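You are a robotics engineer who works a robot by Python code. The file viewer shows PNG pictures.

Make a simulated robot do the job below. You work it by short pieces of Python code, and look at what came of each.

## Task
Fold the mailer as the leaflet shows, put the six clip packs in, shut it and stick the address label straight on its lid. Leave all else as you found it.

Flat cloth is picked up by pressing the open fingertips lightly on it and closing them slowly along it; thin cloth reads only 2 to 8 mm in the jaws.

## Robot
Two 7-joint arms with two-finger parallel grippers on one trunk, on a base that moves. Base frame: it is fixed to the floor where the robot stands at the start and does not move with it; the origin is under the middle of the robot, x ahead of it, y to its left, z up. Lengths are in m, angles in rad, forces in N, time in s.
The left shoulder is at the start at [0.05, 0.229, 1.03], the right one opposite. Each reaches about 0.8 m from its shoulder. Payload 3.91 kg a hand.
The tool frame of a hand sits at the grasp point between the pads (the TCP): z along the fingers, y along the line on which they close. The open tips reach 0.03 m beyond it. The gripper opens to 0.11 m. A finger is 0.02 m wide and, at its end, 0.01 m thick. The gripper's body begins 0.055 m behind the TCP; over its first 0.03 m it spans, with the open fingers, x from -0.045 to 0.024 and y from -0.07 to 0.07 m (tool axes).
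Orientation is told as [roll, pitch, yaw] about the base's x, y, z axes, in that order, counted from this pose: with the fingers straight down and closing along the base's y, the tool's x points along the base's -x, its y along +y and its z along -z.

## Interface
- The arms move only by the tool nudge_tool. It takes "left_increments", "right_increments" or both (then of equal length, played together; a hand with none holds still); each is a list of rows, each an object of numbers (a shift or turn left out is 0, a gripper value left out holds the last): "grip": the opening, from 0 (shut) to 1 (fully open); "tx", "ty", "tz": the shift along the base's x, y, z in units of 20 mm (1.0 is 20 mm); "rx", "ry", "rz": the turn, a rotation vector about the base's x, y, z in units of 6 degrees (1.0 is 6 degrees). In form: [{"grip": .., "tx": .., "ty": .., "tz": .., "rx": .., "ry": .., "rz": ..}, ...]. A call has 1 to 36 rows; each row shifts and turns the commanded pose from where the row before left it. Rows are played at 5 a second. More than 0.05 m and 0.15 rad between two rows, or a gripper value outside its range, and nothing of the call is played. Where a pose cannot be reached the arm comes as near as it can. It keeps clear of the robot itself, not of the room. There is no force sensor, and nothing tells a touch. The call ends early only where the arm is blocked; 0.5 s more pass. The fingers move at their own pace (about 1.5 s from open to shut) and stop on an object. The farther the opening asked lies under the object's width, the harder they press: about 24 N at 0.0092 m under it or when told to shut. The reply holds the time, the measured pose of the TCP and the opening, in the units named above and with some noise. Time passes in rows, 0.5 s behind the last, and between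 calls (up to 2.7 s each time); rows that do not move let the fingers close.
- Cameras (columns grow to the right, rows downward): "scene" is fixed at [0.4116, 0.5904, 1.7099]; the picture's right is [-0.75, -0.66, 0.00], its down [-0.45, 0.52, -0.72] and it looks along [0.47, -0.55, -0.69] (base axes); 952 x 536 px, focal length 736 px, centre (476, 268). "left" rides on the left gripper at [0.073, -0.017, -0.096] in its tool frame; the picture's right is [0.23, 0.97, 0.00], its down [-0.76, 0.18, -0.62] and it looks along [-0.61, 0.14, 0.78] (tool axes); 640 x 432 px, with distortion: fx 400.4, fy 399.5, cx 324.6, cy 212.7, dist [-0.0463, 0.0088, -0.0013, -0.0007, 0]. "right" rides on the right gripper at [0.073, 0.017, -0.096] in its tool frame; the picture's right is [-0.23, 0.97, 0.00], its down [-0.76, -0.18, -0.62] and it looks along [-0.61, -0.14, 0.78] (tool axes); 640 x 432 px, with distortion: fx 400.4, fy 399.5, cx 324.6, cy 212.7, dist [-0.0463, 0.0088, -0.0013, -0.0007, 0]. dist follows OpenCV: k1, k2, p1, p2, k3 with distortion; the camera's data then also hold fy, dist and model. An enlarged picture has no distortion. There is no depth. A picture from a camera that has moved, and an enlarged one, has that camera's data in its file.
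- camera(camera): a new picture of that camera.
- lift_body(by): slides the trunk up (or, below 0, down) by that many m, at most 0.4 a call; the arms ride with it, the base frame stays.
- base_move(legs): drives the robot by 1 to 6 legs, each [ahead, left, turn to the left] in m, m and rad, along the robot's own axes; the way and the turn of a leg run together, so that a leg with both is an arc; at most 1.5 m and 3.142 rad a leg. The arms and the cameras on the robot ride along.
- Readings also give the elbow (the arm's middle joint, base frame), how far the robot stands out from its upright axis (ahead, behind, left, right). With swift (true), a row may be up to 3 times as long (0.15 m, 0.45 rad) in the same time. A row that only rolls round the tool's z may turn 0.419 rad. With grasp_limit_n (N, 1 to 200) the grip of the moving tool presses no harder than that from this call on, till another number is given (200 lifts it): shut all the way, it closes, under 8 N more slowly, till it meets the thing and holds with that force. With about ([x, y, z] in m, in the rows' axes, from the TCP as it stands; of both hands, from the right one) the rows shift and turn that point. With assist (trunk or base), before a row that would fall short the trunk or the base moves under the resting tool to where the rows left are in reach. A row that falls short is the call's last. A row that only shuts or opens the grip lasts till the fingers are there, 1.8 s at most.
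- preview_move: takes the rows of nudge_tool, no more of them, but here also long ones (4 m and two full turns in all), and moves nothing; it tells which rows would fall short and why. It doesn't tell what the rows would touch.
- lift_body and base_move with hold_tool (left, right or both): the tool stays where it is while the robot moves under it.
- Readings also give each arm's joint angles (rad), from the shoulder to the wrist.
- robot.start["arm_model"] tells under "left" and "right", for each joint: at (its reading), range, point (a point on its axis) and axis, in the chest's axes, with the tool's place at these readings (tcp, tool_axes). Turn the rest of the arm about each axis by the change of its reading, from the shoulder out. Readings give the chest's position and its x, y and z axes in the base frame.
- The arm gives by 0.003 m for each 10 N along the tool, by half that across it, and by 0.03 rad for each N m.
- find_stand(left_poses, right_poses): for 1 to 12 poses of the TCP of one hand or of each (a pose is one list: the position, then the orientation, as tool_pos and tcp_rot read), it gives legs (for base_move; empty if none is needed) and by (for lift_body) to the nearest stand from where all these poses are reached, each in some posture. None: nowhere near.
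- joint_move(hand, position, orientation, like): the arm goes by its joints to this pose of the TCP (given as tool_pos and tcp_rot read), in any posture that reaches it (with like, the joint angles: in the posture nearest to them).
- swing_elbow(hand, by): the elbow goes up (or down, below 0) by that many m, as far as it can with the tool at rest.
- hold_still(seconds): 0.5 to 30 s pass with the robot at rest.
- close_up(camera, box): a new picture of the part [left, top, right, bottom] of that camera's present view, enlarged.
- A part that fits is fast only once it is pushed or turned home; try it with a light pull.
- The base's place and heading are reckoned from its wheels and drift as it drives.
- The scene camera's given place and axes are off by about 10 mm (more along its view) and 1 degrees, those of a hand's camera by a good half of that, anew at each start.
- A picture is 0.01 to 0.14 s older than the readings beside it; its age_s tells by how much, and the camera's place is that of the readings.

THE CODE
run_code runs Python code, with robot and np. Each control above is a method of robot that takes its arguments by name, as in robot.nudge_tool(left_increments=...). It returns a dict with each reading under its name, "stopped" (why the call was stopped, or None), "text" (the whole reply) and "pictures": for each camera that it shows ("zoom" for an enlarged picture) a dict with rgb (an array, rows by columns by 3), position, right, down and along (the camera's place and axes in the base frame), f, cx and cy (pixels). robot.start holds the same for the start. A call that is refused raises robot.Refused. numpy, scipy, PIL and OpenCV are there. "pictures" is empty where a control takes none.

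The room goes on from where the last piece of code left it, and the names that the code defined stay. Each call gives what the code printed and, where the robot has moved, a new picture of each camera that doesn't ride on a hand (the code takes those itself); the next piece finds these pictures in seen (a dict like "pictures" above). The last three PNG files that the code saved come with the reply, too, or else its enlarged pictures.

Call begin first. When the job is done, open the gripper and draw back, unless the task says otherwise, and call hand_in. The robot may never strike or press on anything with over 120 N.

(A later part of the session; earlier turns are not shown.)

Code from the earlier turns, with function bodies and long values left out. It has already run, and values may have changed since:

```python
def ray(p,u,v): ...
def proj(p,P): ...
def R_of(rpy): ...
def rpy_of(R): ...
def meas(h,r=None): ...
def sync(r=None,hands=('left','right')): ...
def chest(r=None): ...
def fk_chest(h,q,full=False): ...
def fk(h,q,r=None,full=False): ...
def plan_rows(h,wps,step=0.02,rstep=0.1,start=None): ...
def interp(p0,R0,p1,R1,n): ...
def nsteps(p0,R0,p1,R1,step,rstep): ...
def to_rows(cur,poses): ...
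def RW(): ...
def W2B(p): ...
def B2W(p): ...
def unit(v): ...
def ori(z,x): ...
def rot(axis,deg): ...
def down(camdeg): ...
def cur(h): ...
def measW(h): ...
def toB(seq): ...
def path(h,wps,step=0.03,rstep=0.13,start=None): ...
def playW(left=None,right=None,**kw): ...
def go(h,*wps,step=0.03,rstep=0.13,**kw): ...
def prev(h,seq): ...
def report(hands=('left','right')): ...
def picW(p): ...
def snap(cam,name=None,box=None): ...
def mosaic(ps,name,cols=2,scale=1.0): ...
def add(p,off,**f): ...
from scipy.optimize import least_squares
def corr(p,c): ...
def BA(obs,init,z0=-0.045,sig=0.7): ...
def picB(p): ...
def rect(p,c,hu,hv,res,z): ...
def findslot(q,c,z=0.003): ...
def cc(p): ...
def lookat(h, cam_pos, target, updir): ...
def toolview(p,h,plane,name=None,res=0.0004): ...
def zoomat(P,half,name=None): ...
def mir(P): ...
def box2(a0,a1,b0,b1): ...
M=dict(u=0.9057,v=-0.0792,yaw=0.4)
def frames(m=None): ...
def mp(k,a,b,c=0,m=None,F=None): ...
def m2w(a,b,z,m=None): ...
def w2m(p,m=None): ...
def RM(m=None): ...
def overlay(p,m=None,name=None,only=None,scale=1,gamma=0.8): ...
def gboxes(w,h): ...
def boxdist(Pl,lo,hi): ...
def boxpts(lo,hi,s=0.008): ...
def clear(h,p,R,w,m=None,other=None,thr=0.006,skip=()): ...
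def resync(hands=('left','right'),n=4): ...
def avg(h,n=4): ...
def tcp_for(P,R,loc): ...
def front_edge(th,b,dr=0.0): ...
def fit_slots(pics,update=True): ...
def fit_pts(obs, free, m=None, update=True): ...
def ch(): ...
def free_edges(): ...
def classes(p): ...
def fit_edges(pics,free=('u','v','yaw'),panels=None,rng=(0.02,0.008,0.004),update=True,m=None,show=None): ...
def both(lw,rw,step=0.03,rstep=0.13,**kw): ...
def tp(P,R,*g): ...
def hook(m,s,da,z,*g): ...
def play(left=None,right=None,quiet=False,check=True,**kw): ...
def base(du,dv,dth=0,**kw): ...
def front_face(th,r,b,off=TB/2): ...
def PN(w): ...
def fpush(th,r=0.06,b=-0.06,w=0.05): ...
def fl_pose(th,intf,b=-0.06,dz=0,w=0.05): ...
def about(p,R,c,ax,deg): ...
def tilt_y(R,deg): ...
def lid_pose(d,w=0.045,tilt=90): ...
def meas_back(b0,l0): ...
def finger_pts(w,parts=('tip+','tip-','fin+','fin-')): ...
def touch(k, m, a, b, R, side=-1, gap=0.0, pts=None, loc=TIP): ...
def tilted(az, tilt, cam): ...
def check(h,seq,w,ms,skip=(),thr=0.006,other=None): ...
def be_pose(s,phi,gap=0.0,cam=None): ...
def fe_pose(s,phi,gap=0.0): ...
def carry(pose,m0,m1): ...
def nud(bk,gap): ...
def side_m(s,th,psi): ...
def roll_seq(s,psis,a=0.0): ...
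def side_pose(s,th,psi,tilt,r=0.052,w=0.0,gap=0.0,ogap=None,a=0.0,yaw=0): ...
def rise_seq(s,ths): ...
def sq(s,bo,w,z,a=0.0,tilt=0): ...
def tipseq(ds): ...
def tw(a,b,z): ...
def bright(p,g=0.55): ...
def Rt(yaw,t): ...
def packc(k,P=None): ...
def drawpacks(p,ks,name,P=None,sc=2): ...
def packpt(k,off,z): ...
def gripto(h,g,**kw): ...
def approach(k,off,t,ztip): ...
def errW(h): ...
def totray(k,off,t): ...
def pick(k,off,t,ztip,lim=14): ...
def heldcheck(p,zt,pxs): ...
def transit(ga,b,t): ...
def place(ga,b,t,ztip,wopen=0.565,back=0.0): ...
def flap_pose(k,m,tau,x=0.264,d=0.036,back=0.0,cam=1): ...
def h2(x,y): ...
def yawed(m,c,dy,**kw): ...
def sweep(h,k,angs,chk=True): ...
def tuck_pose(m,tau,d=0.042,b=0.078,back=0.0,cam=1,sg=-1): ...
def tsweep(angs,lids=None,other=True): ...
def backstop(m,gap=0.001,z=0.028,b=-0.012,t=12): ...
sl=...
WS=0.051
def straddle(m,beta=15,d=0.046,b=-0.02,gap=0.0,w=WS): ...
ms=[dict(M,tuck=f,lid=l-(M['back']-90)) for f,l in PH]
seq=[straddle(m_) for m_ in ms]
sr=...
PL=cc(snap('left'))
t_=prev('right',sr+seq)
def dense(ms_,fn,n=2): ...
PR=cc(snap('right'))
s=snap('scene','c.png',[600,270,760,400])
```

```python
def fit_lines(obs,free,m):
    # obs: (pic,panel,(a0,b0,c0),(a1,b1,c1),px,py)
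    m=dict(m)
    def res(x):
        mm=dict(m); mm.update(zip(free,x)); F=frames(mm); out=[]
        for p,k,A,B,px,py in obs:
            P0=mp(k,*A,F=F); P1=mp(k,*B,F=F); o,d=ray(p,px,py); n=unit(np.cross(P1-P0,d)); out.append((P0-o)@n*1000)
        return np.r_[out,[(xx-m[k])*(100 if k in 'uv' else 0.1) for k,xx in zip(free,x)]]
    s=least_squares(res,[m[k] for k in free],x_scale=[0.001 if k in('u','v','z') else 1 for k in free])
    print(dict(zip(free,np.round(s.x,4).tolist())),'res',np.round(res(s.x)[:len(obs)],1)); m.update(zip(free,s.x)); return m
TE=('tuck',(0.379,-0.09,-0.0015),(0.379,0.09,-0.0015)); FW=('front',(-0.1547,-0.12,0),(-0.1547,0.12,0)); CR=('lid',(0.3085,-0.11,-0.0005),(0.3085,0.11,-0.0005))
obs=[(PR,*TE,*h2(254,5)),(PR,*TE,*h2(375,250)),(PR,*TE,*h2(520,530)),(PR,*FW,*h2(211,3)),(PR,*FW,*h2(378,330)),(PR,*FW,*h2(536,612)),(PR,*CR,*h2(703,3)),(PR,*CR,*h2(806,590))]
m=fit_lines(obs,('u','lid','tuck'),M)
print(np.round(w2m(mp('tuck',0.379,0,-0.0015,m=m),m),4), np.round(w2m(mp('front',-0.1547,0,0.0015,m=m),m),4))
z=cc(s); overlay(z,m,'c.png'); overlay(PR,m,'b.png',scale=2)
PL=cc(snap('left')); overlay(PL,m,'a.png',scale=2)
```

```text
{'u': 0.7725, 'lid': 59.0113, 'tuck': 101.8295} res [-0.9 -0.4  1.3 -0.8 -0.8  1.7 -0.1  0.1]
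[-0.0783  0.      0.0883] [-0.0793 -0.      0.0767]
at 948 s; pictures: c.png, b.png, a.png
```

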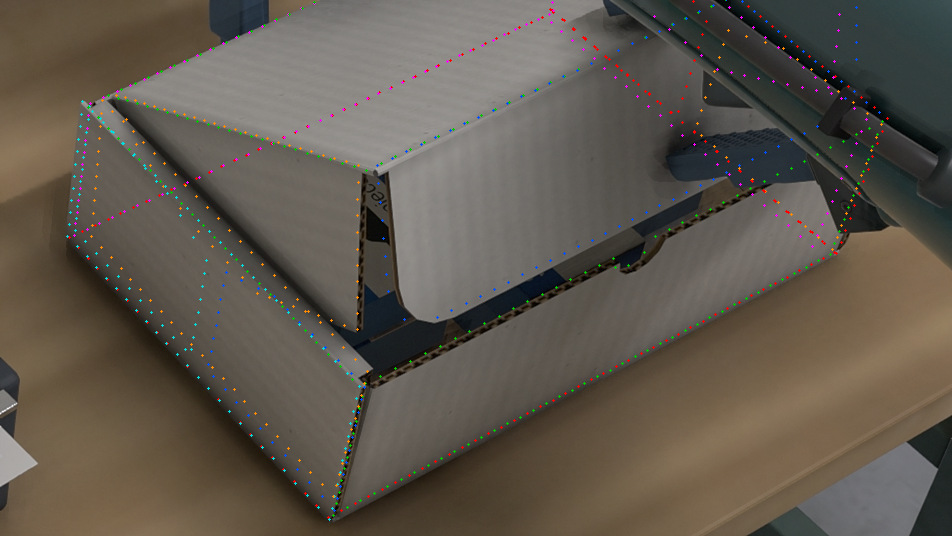

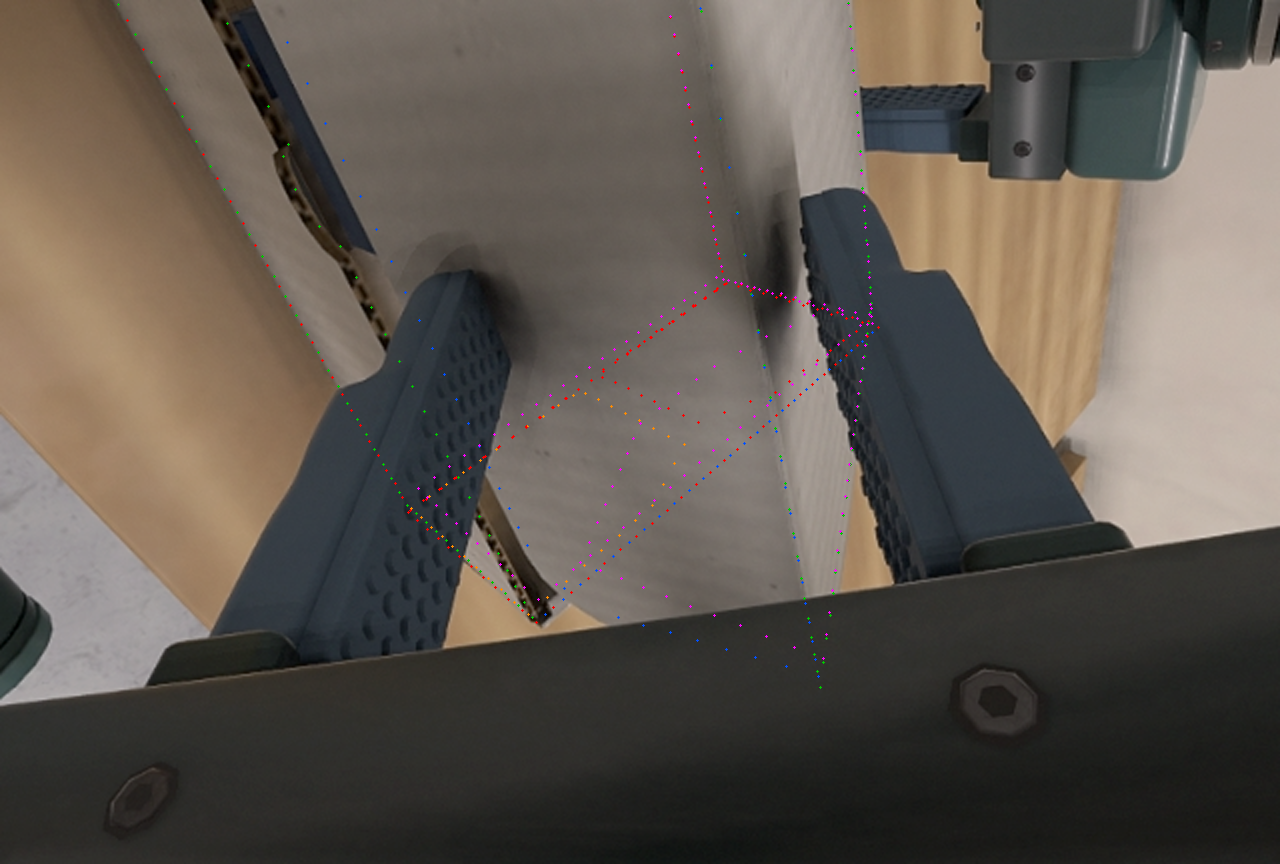

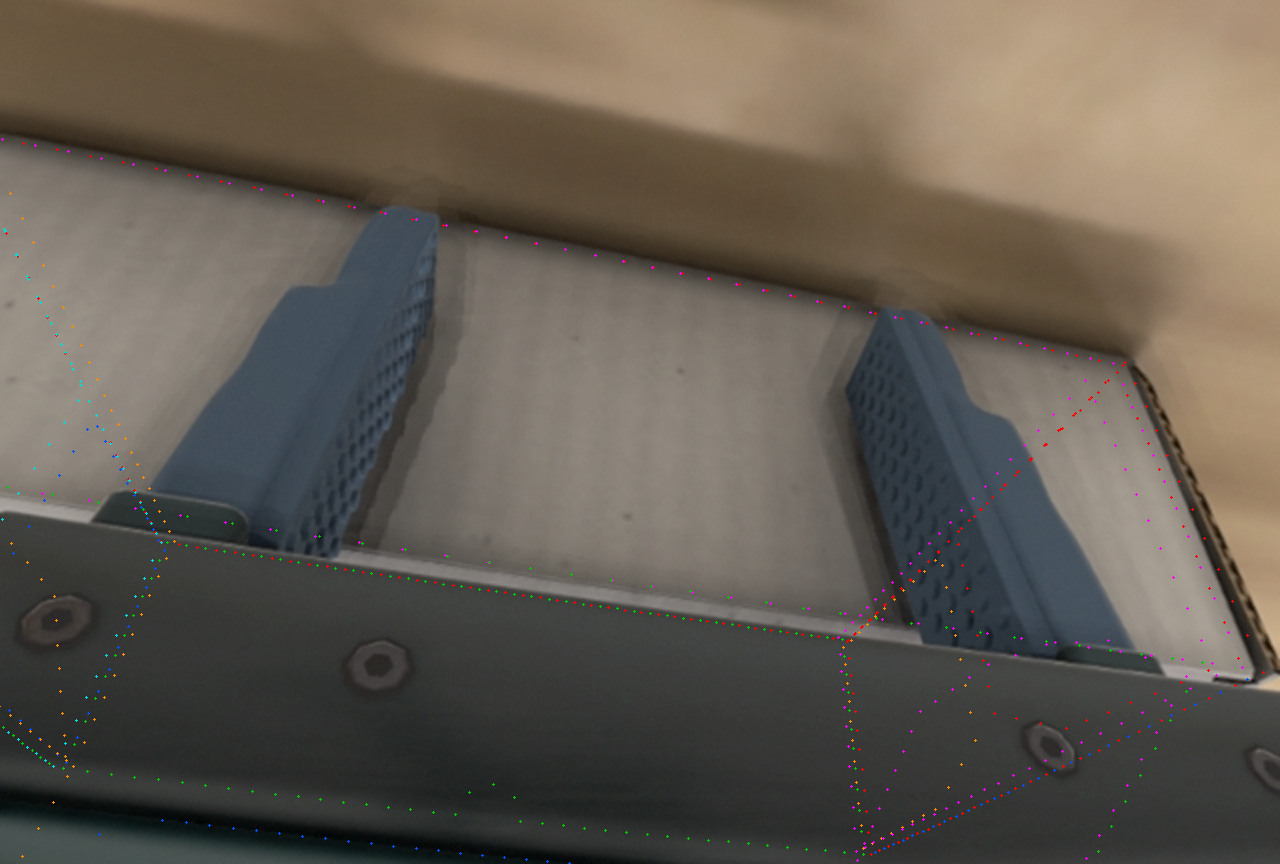

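```python
MC=dict(M)
L0=MC['lid']
playW(right=[straddle(dict(MC,tuck=f,lid=L0+l)) for f,l in [(109,0.1),(111,0.2),(113,0.3),(113.5,0.6)]])
PR=cc(snap('right')); overlay(PR,dict(m,tuck=107),'b.png',scale=2)
s=cc(snap('scene',None,[600,270,760,400])); overlay(s,dict(m,tuck=107),'c.png')
```

```text
right W [ 0.7025 -0.0003  0.1486] err mm [-2.3 -1.6  0.8] roterr [0.005 0.002 0.005] w 0.0516 q [1.574, -0.056, -1.901, 1.998, -2.374, 1.684, 0.579] elb [ 0.69 -0.26  0.37]
at 949 s; pictures: scene, b.png, c.png
```

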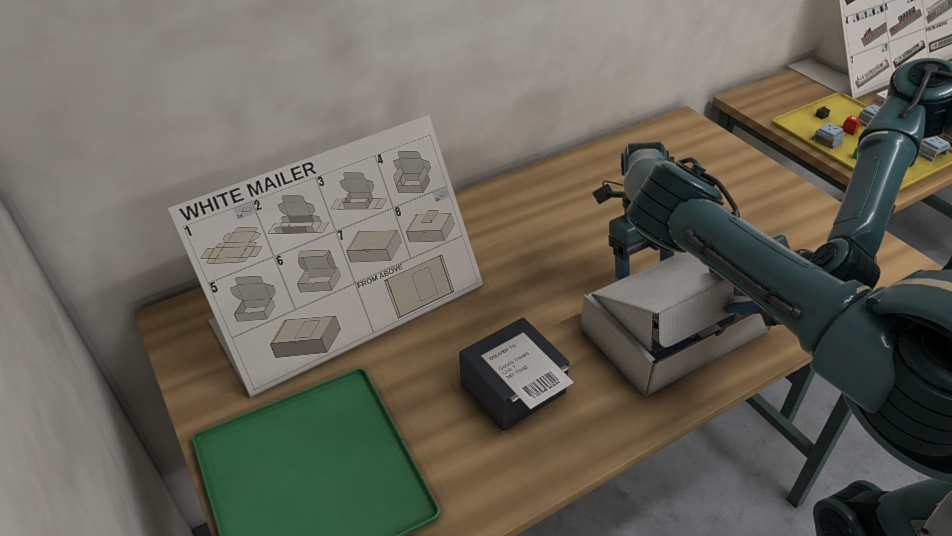

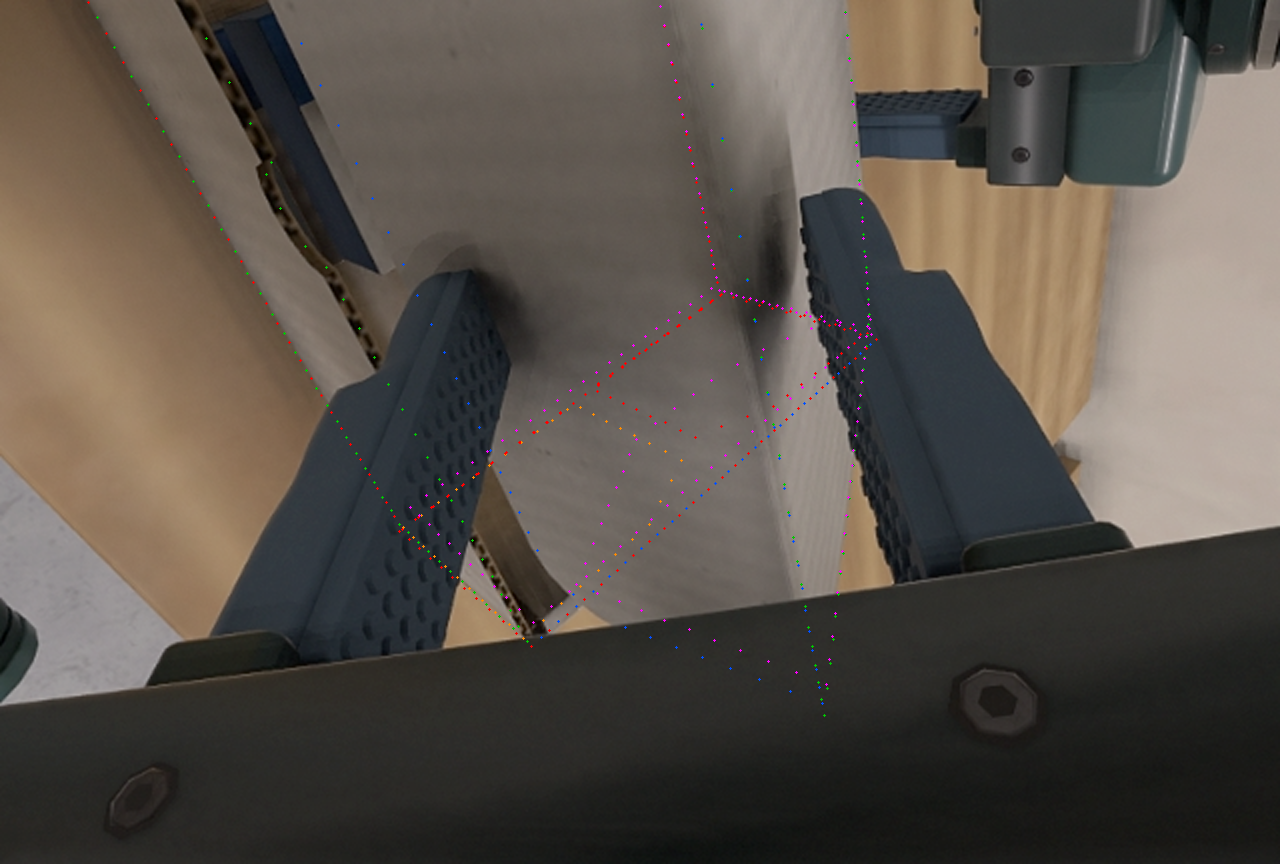

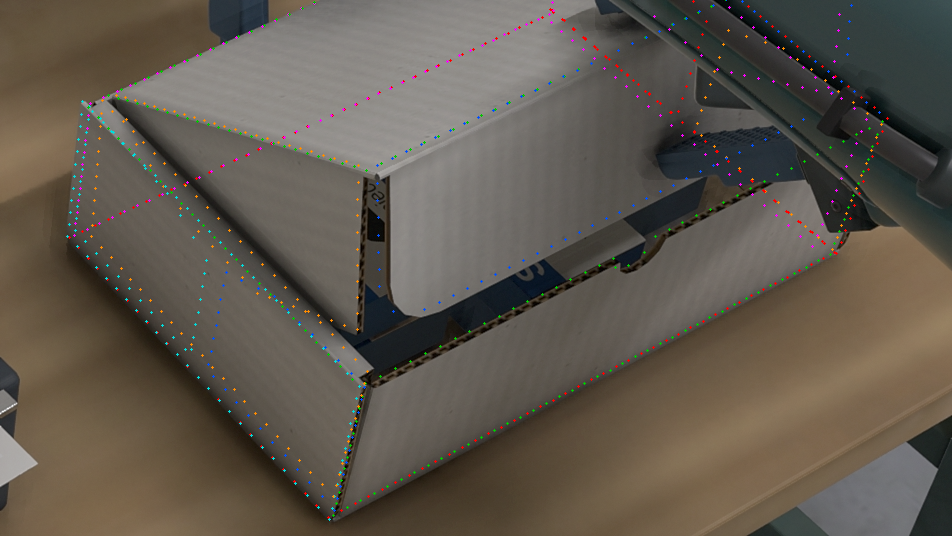

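```python
mm=[dict(MC,tuck=113.5,lid=L0+l) for l in [1.6,2.6,3.6,4.6,5.6,6.6,7.6]]
sq=[straddle(x) for x in mm]
print(clear('right',sq[-1][0],sq[-1][1],WS,dict(m,lid=66.5,tuck=107),thr=0.012))
playW(right=sq)
PR=cc(snap('right')); overlay(PR,dict(m,tuck=106,lid=66.5),'b.png',scale=2)
s=cc(snap('scene','c.png',[600,270,760,400]))
```

```text
{'tip-/front': 8.1, 'tip+/lid': 4.3, 'tip+/tuck': 11.3, 'tip-/tuck': -0.7}
right W [0.6971 0.0023 0.1293] err mm [-0.   0.8 -0.5] roterr [ 0.006 -0.     0.003] w 0.0515 q [1.595, -0.15, -2.033, 1.993, -2.456, 1.719, 0.731] elb [ 0.69 -0.23  0.38]
at 951 s; pictures: scene, b.png, c.png
```

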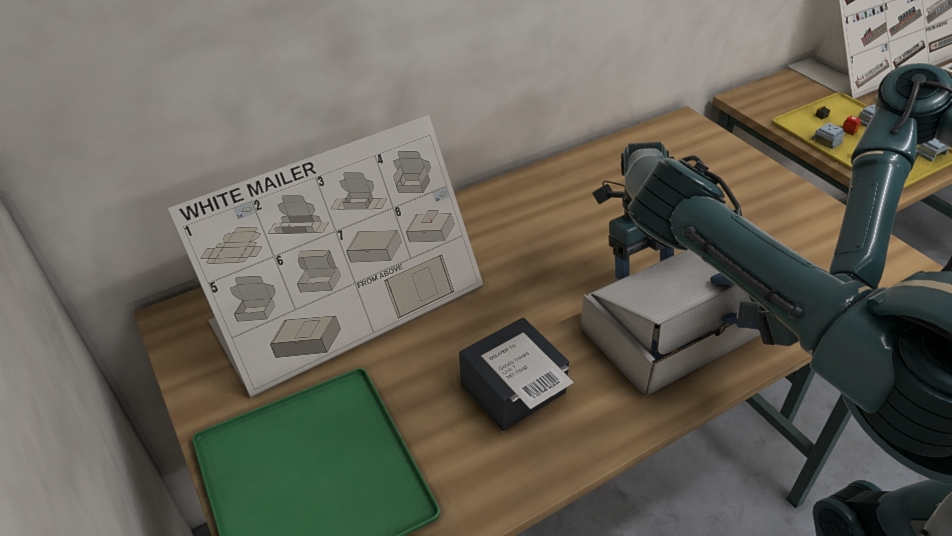

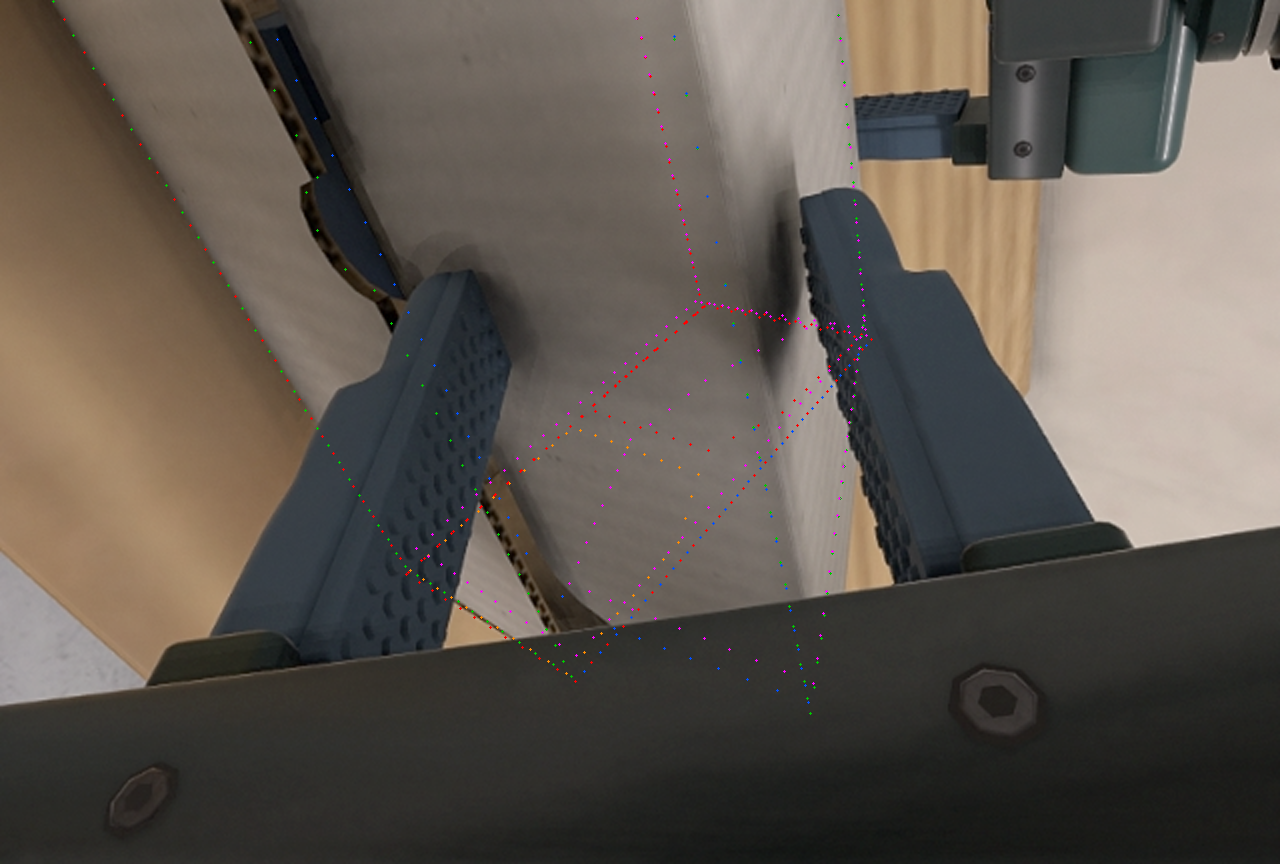

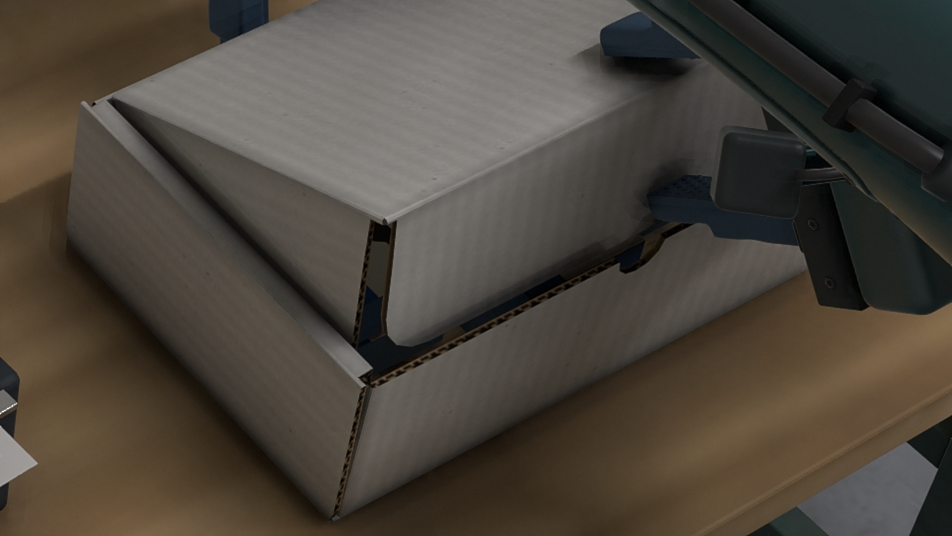

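```python
M.update(m)
def press(lam,su,beta,hov=0.0,b=-0.02,w=WS):
    mm=dict(M,lid=lam-(M['back']-90)); Rl,tl=frames(mm)['lid']; es,en=Rl[:,0],Rl[:,2]; cb,sb=np.cos(np.radians(beta)),np.sin(np.radians(beta))
    R=ori(-cb*es+sb*en,Rl[:,1]); sy=np.sign(R[:,1]@en)
    return (tcp_for(Rl@[0.1537+su,b,-0.0015-hov]+tl,R,[0,-sy*w/2,0.03]),R),mm
pm,Rm=cur('right'); mm=dict(M,lid=65.0); Rl,tl=frames(mm)['lid']; sy=np.sign(Rm[:,1]@Rl[:,2])
print('U',(pm+Rm@[0,-sy*WS/2,0.03]-tl)@Rl-[0.1537,0,0],'Lw',(pm+Rm@[0,sy*WS/2,0.03]-tl)@Rl-[0.1537,0,0])
PP=[(66.0,0.124,20,0.001),(66.8,0.122,25,0.0),(67.8,0.120,30,0),(69,0.120,35,0),(70.3,0.120,40,0),(71.6,0.120,45,0),(73,0.121,50,0),(74.5,0.121,55,0),(76,0.122,60,0)]
sq=[]
for x in PP:
    s_,mm=press(*x); sq.append(s_)
    Rl,tl=frames(mm)['lid']
    print(x,np.round((s_[0]+s_[1]@[0,sy*WS/2,0.03]-tl)@Rl-[0.1537,0,0],4),clear('right',s_[0],s_[1],WS,mm,thr=0.012,skip=('tuck',),other=cur('left')+(0.077,)))
print(prev('right',sq))
```

```text
U [ 0.1276 -0.02   -0.0024] Lw [ 0.1397 -0.02    0.0471]
(66.0, 0.124, 20, 0.001) [ 0.1414 -0.02    0.0454] {'tip-/front': 7.9, 'tip+/lid': 1.0, 'fin+/lid': 11.3}
(66.8, 0.122, 25, 0.0) [ 0.1436 -0.02    0.0447] {'tip-/front': 6.8, 'tip+/lid': 0.7}
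(67.8, 0.12, 30, 0) [ 0.1455 -0.02    0.0427] {'tip-/front': 6.9, 'tip+/lid': -0.0}
(69, 0.12, 35, 0) [ 0.1493 -0.02    0.0403] {'tip-/front': 8.1, 'tip+/lid': -0.0}
(70.3, 0.12, 40, 0) [ 0.1528 -0.02    0.0376] {'tip-/front': 9.9, 'tip+/lid': -0.0}
(71.6, 0.12, 45, 0) [ 0.1561 -0.02    0.0346] {'tip-/front': 12.0, 'tip+/lid': -0.0}
(73, 0.121, 50, 0) [ 0.1601 -0.02    0.0313] {'tip+/lid': 0.3}
(74.5, 0.121, 55, 0) [ 0.1628 -0.02    0.0278] {'tip+/lid': 0.3}
(76, 0.122, 60, 0) [ 0.1662 -0.02    0.024 ] {'tip+/lid': 0.8}
every row is in reach
at 951 s; pictures: scene
```

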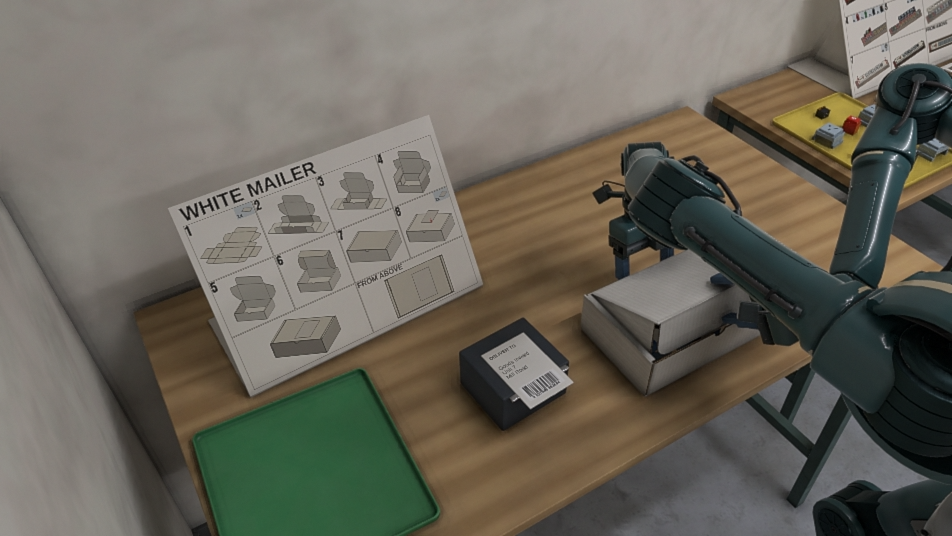

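```python
PP=[(66.2,0.1262,18,0.0005),(67.0,0.125,22,0.0),(67.8,0.1245,26,0),(68.7,0.124,31,0),(69.8,0.124,36,0),(71,0.124,41,0),(72.2,0.124,46,0),(73.4,0.124,51,0),(74.7,0.124,56,0),(76,0.124,60,0)]
sq=[press(*x)[0] for x in PP]
playW(right=sq)
M['lid']=75.5; M['tuck']=99
PR=cc(snap('right')); overlay(PR,M,'b.png',scale=2)
s=cc(snap('scene','c.png',[600,270,760,400]))
```

```text
right W [0.6984 0.0015 0.1288] err mm [-0.3  0.1 -0.2] roterr [ 0.004 -0.006 -0.002] w 0.0517 q [1.541, 0.044, -1.777, 1.831, -1.932, 1.449, 0.286] elb [ 0.7  -0.29  0.37]
at 954 s; pictures: scene, b.png, c.png
```

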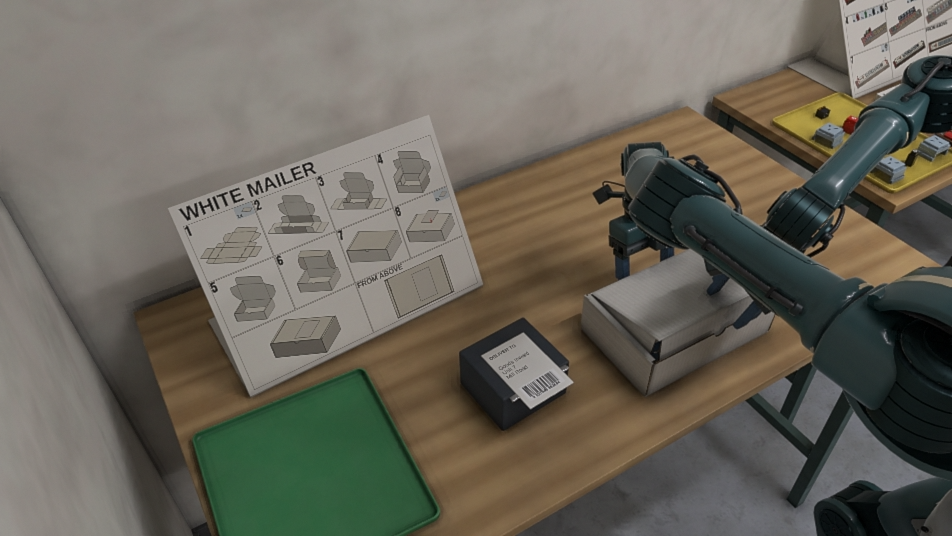

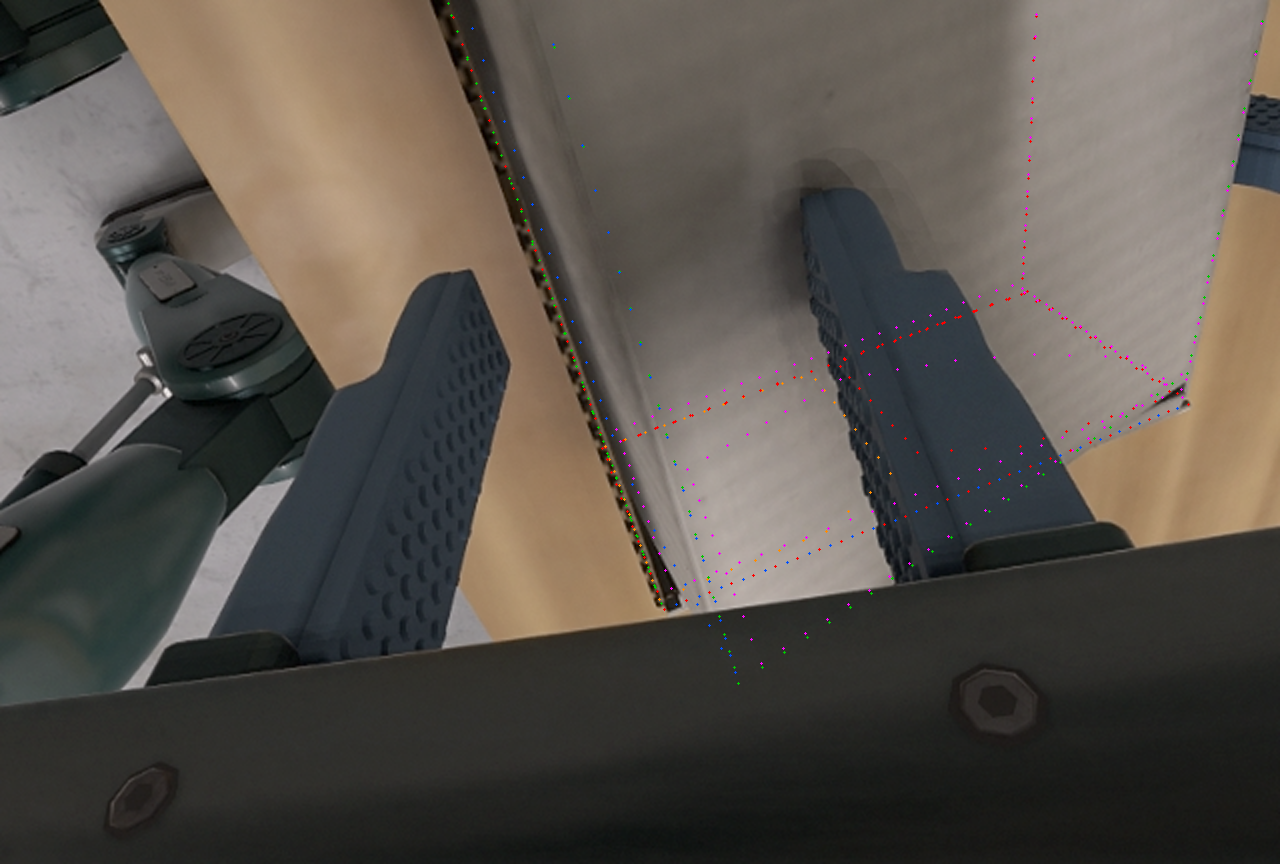

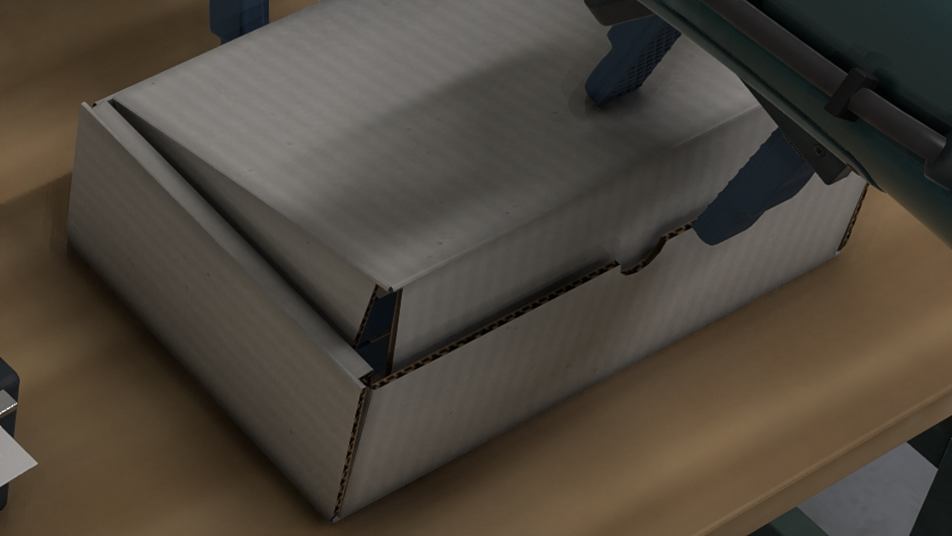

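```python
PP=[(77.5,0.124,64),(79,0.124,68),(80.5,0.124,72),(82,0.124,75),(83.5,0.124,78),(85,0.124,81),(86.5,0.124,83),(87.5,0.124,85),(88.5,0.124,86)]
sq=[press(*x)[0] for x in PP]
for s_ in sq[-1:]: print(clear('right',s_[0],s_[1],WS,dict(M,lid=88,tuck=90),thr=0.012,other=cur('left')+(0.077,)))
playW(right=sq)
M['lid']=88; M['tuck']=91
PR=cc(snap('right')); overlay(PR,M,'b.png',scale=2)
s=cc(snap('scene','c.png',[600,270,760,400]))
```

```text
{'tip+/lid': -0.3}
right W [ 0.7002 -0.0003  0.11  ] err mm [-0.5 -1.7  0.7] roterr [ 0.003 -0.003 -0.004] w 0.0512 q [1.464, 0.066, -1.73, 1.681, -1.744, 1.419, 0.084] elb [ 0.69 -0.3   0.35]
at 956 s; pictures: scene, b.png, c.png
```

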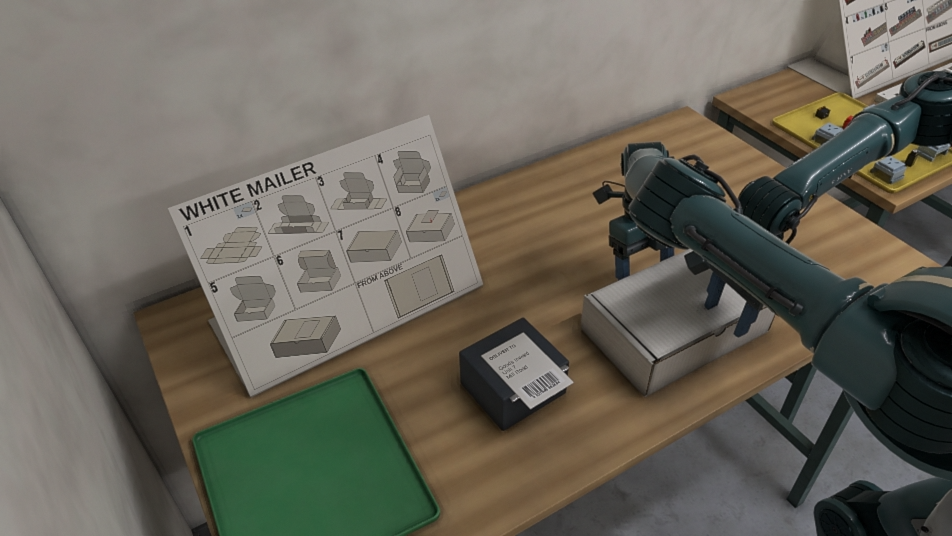

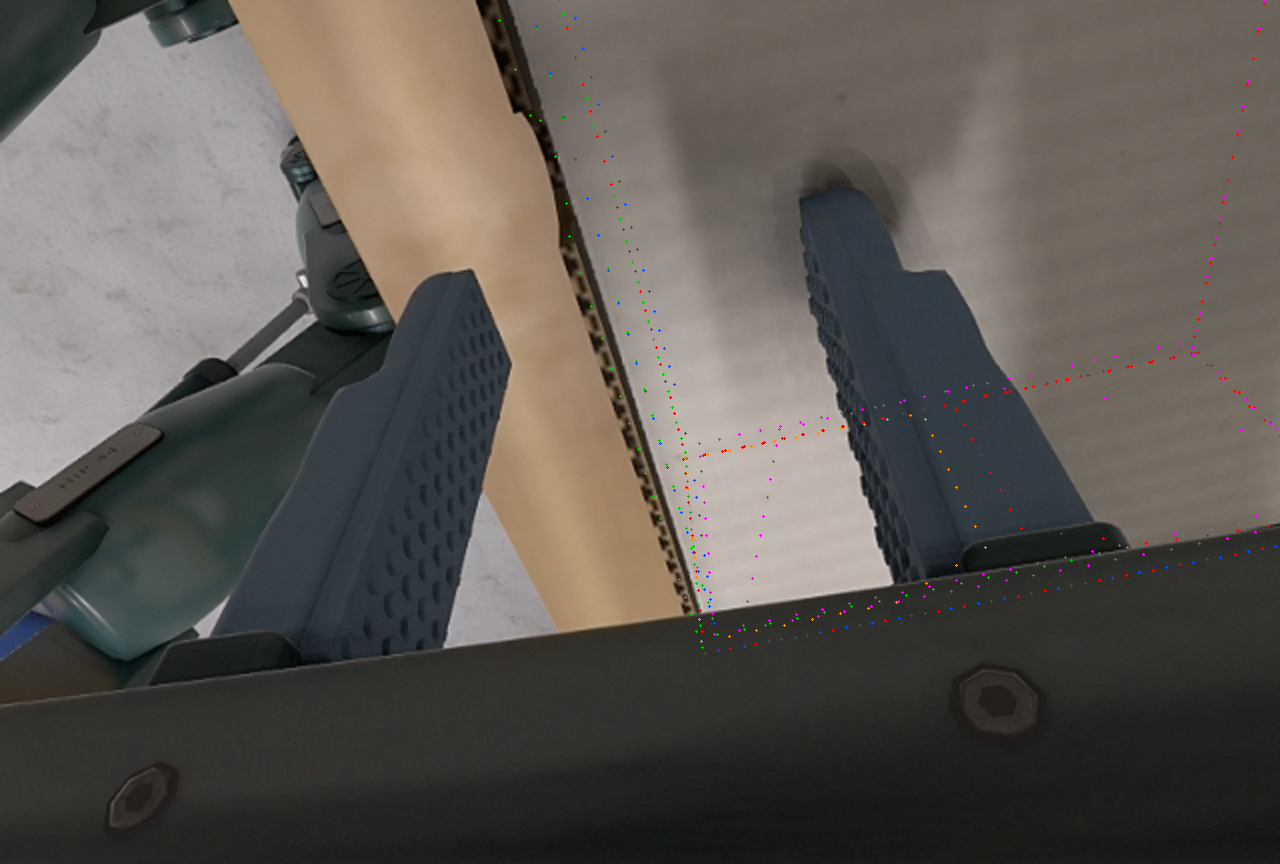

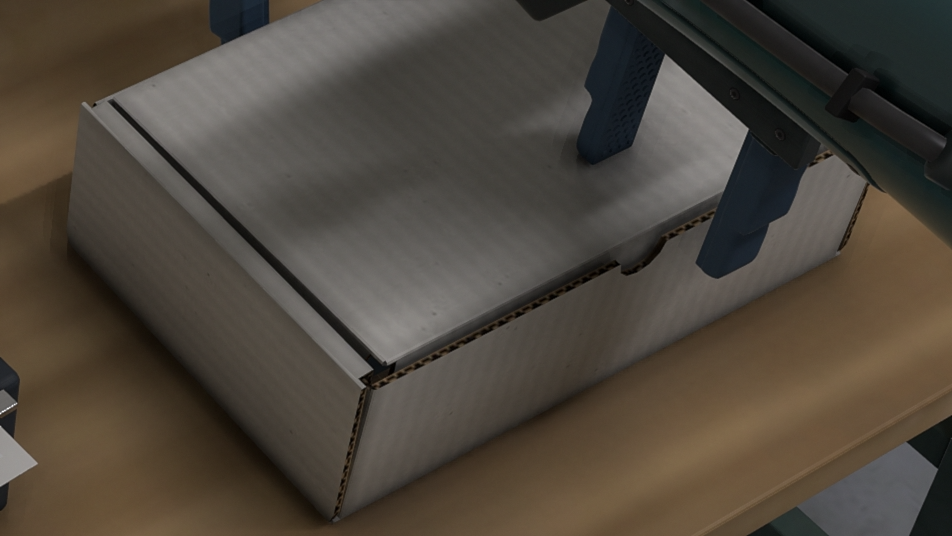

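```python
sq=[press(*x)[0] for x in [(89.3,0.124,87),(90.1,0.124,88),(90.8,0.124,88.5),(91.3,0.124,89),(91.3,0.124,89)]]
playW(right=sq)
s1=cc(snap('scene','a.png',[600,270,760,400]))
p0,R0=cur('right')
go('right',(p0+[0,0,0.003],R0),(p0+[0,0,0.008],R0),(p0+[0,0,0.02],R0),step=0.01)
robot.hold_still(seconds=2)
s2=cc(snap('scene','c.png',[600,270,760,400]))
```

```text
right W [ 0.7009 -0.0005  0.1033] err mm [ 0.2 -1.9 -0. ] roterr [ 0.008 -0.002 -0.003] w 0.0511 q [1.452, 0.07, -1.737, 1.679, -1.752, 1.407, 0.08] elb [ 0.69 -0.3   0.35]
right W [0.7014 0.0001 0.1241] err mm [ 0.7 -1.3  0.8] roterr [ 0.008 -0.002 -0.003] w 0.0512 q [1.484, 0.075, -1.705, 1.689, -1.717, 1.435, 0.079] elb [ 0.69 -0.3   0.35]
at 960 s; pictures: scene, a.png, c.png
```

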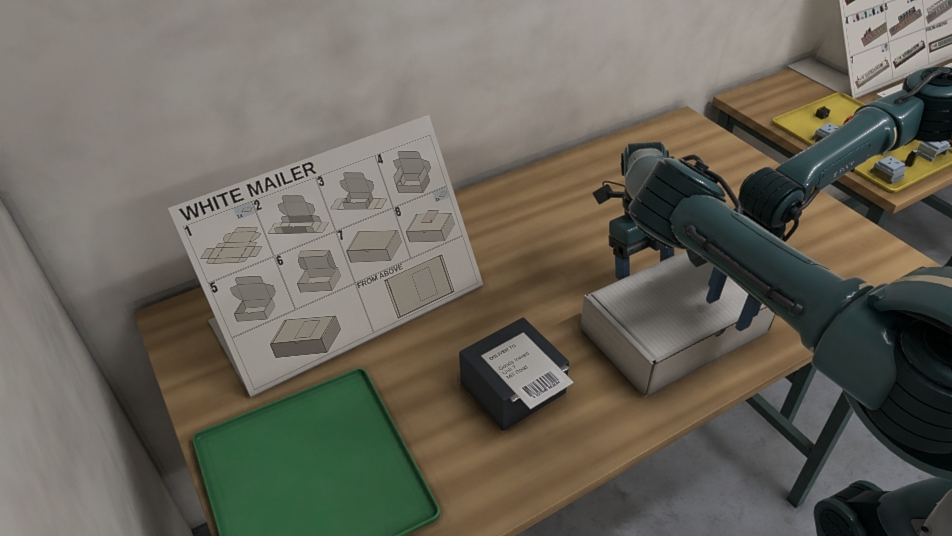

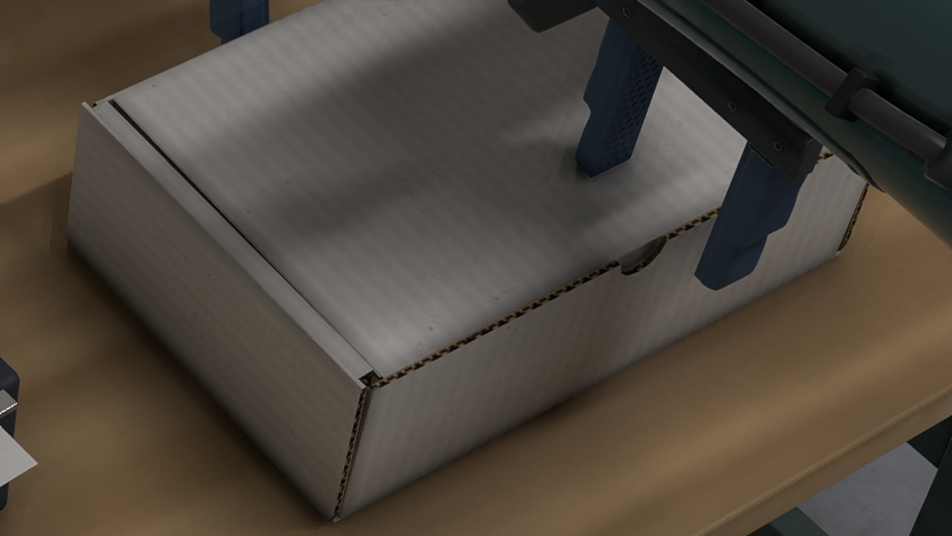

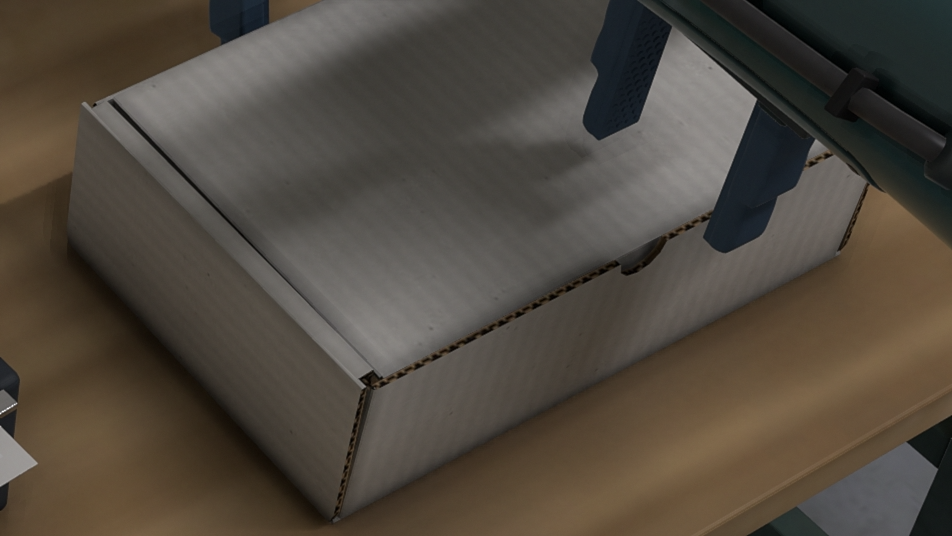

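```python
M['lid']=90.7; M['tuck']=89
p0,R0=cur('right')
go('right',(p0+[0,0,0.05],R0),([0.72,-0.18,0.22],down(90)))
p0,R0=cur('left')
sl=path('left',[(p0+[0.012,0,0.005],R0),(p0+[0.02,0,0.10],R0),([0.86,0.12,0.21],down(0),1.0),([0.83,0.30,0.21],Rt(0,20))],step=0.025)
check('left',sl,0.11,[M]*len(sl),thr=0.008,other=cur('right')+(0.05,)); print(prev('left',sl))
playW(left=sl)
PL=cc(snap('left','a.png'))
s2=cc(snap('scene','c.png',[560,230,800,410]))
```

```text
right W [ 0.7192 -0.1806  0.2213] err mm [-0.8 -0.6  1.3] roterr [ 0.003 -0.    -0.005] w 0.0512 q [1.628, 0.661, -1.545, 2.026, -1.501, 1.602, -0.195] elb [ 0.64 -0.47  0.4 ]
every row is in reach
left W [0.8322 0.3015 0.2092] err mm [ 2.2  1.5 -0.8] roterr [-0.002 -0.002  0.004] w 0.1097 q [2.063, 1.175, -2.159, 1.799, -1.621, 1.11, 0.62] elb [0.5  0.44 0.43]
at 967 s; pictures: scene, a.png, c.png
```

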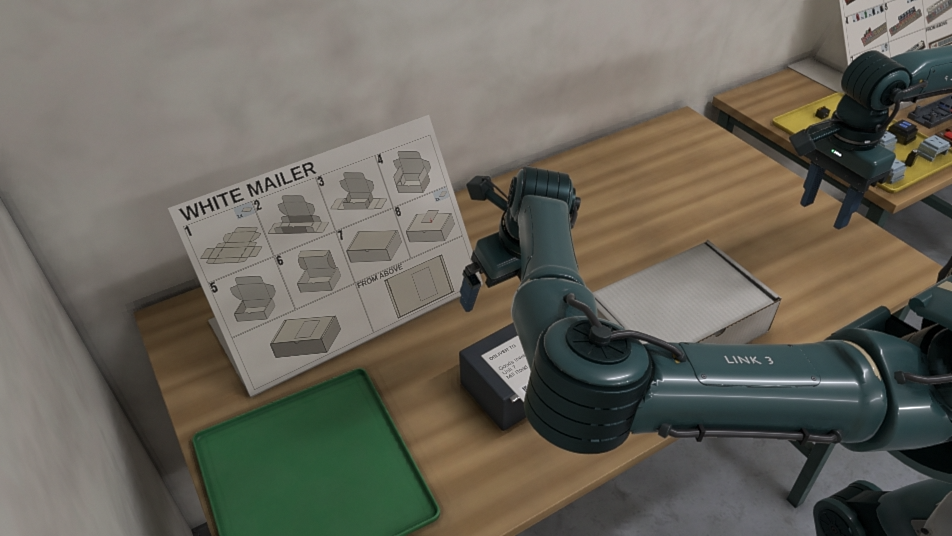

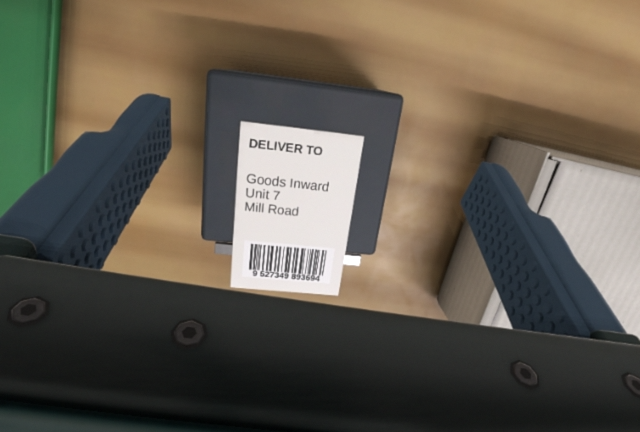

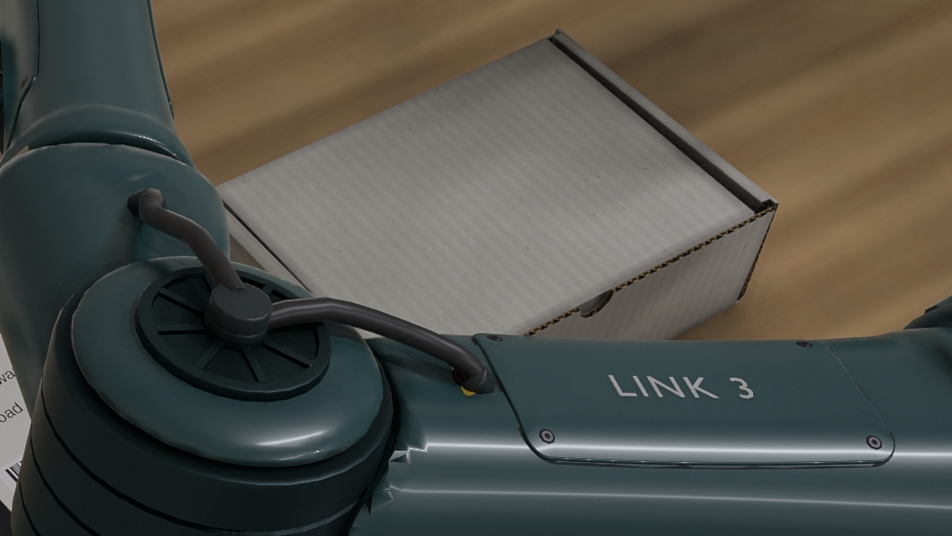

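```python
Z1=cc(snap('left','a.png',[190,100,420,310]))
def lab_pose(P,yaw,pitch,side):
    # fingertip centre at P, pointing along yaw and pitched down; camera on side (+1 left, -1 right)
    Rz=rot([0,0,1],yaw)@rot([0,1,0],pitch)
    return tp(P,Rz@ori([1,0,0],[0,side,0]))
for side in [1,-1]:
    g=lab_pose([0.738,0.30,0.077],4.4,0,side); pre=lab_pose([0.69,0.296,0.077],4.4,0,side); hi=lab_pose([0.72,0.30,0.17],4.4,30,side)
    mid=lab_pose([0.78,0.30,0.19],4.4,65,side)
    sl=path('left',[mid,hi,pre,g,lab_pose([0.73,0.30,0.13],4.4,0,side),lab_pose([0.73,0.0,0.13],0,8,side),lab_pose([0.73,0.0,0.09],0,8,side)],step=0.05,rstep=0.3)
    print(side,len(sl),prev('left',sl))
```

```text
1 22 left hand would fall short: row 9, 10, 11, 12, 13, 14, 15, 16, 17, 18, 19, 20, 21, 22 (row 9: joint 4 at its end (1 is at the shoulder); short by 0.012 m and 0.087 rad; another posture of the arm reaches the last pose; with assist the robot looks for a place from which the rows are in reach)
-1 22 left hand would fall short: row 9, 10, 11, 12, 13, 14, 15, 16, 17, 18, 19, 20, 21, 22 (row 9: joint 4 at its end (1 is at the shoulder); short by 0.012 m and 0.087 rad; the last pose is in reach with the trunk moved by -0.1 m; with assist the robot looks for a place from which the rows are in reach)
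at 967 s; pictures: scene, a.png
```

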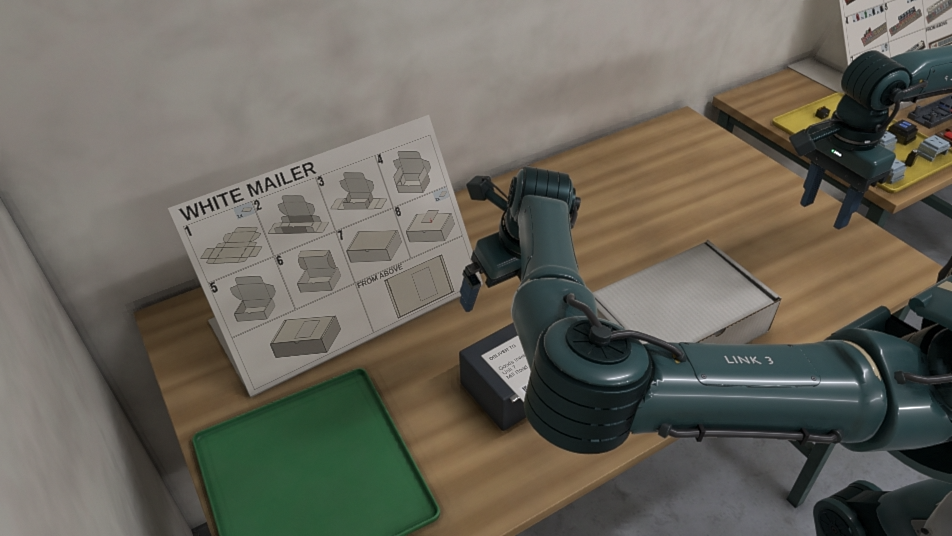

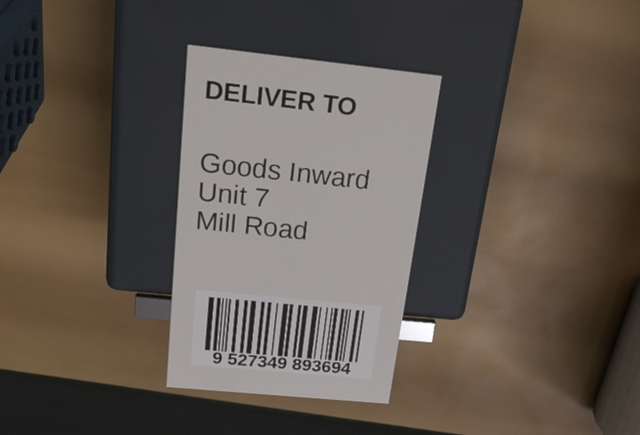

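```python
base(-0.087,0.045)
report()
go('left',([0.80,0.30,0.20],Rt(0,25)))
LA=cc(snap('left','a.png'))
def boxaround(p,P,pad=14):
    uv=proj(p,P); x0,y0=uv.min(0)-pad; x1,y1=uv.max(0)+pad
    return [int(max(0,x0)),int(max(0,y0)),int(min(639,x1)),int(min(431,y1))]
LC=np.array([[0.8323,0.3452,0.077],[0.8375,0.2695,0.077],[0.7247,0.2607,0.077],[0.7184,0.3363,0.077]])
Z1=cc(snap('left','b.png',boxaround(LA,LC)))
print(proj(Z1,LC))
```

```text
chest [ 0.2445 -0.0233  0.3811] heading 0.007000000000000006
left W [0.7442 0.3477 0.2093] err mm [0. 0. 0.] roterr [0. 0. 0.] w 0.1097 q [2.063, 1.175, -2.159, 1.799, -1.621, 1.112, 0.621] elb [0.42 0.49 0.44]
right W [ 0.6321 -0.1356  0.2208] err mm [0. 0. 0.] roterr [0. 0. 0.] w 0.0512 q [1.653, 0.66, -1.56, 2.025, -1.485, 1.595, -0.195] elb [ 0.55 -0.42  0.4 ]
left W [0.8013 0.2967 0.1984] err mm [ 1.3 -3.3 -1.6] roterr [-0.006 -0.001 -0.001] w 0.1097 q [1.951, 0.972, -2.119, 1.684, -1.679, 0.983, 0.75] elb [0.47 0.45 0.44]
[[206.7186  29.0834]
 [460.1653  65.2485]
 [411.235  408.5261]
 [183.2238 392.1873]]
at 971 s; pictures: scene, a.png, b.png
```

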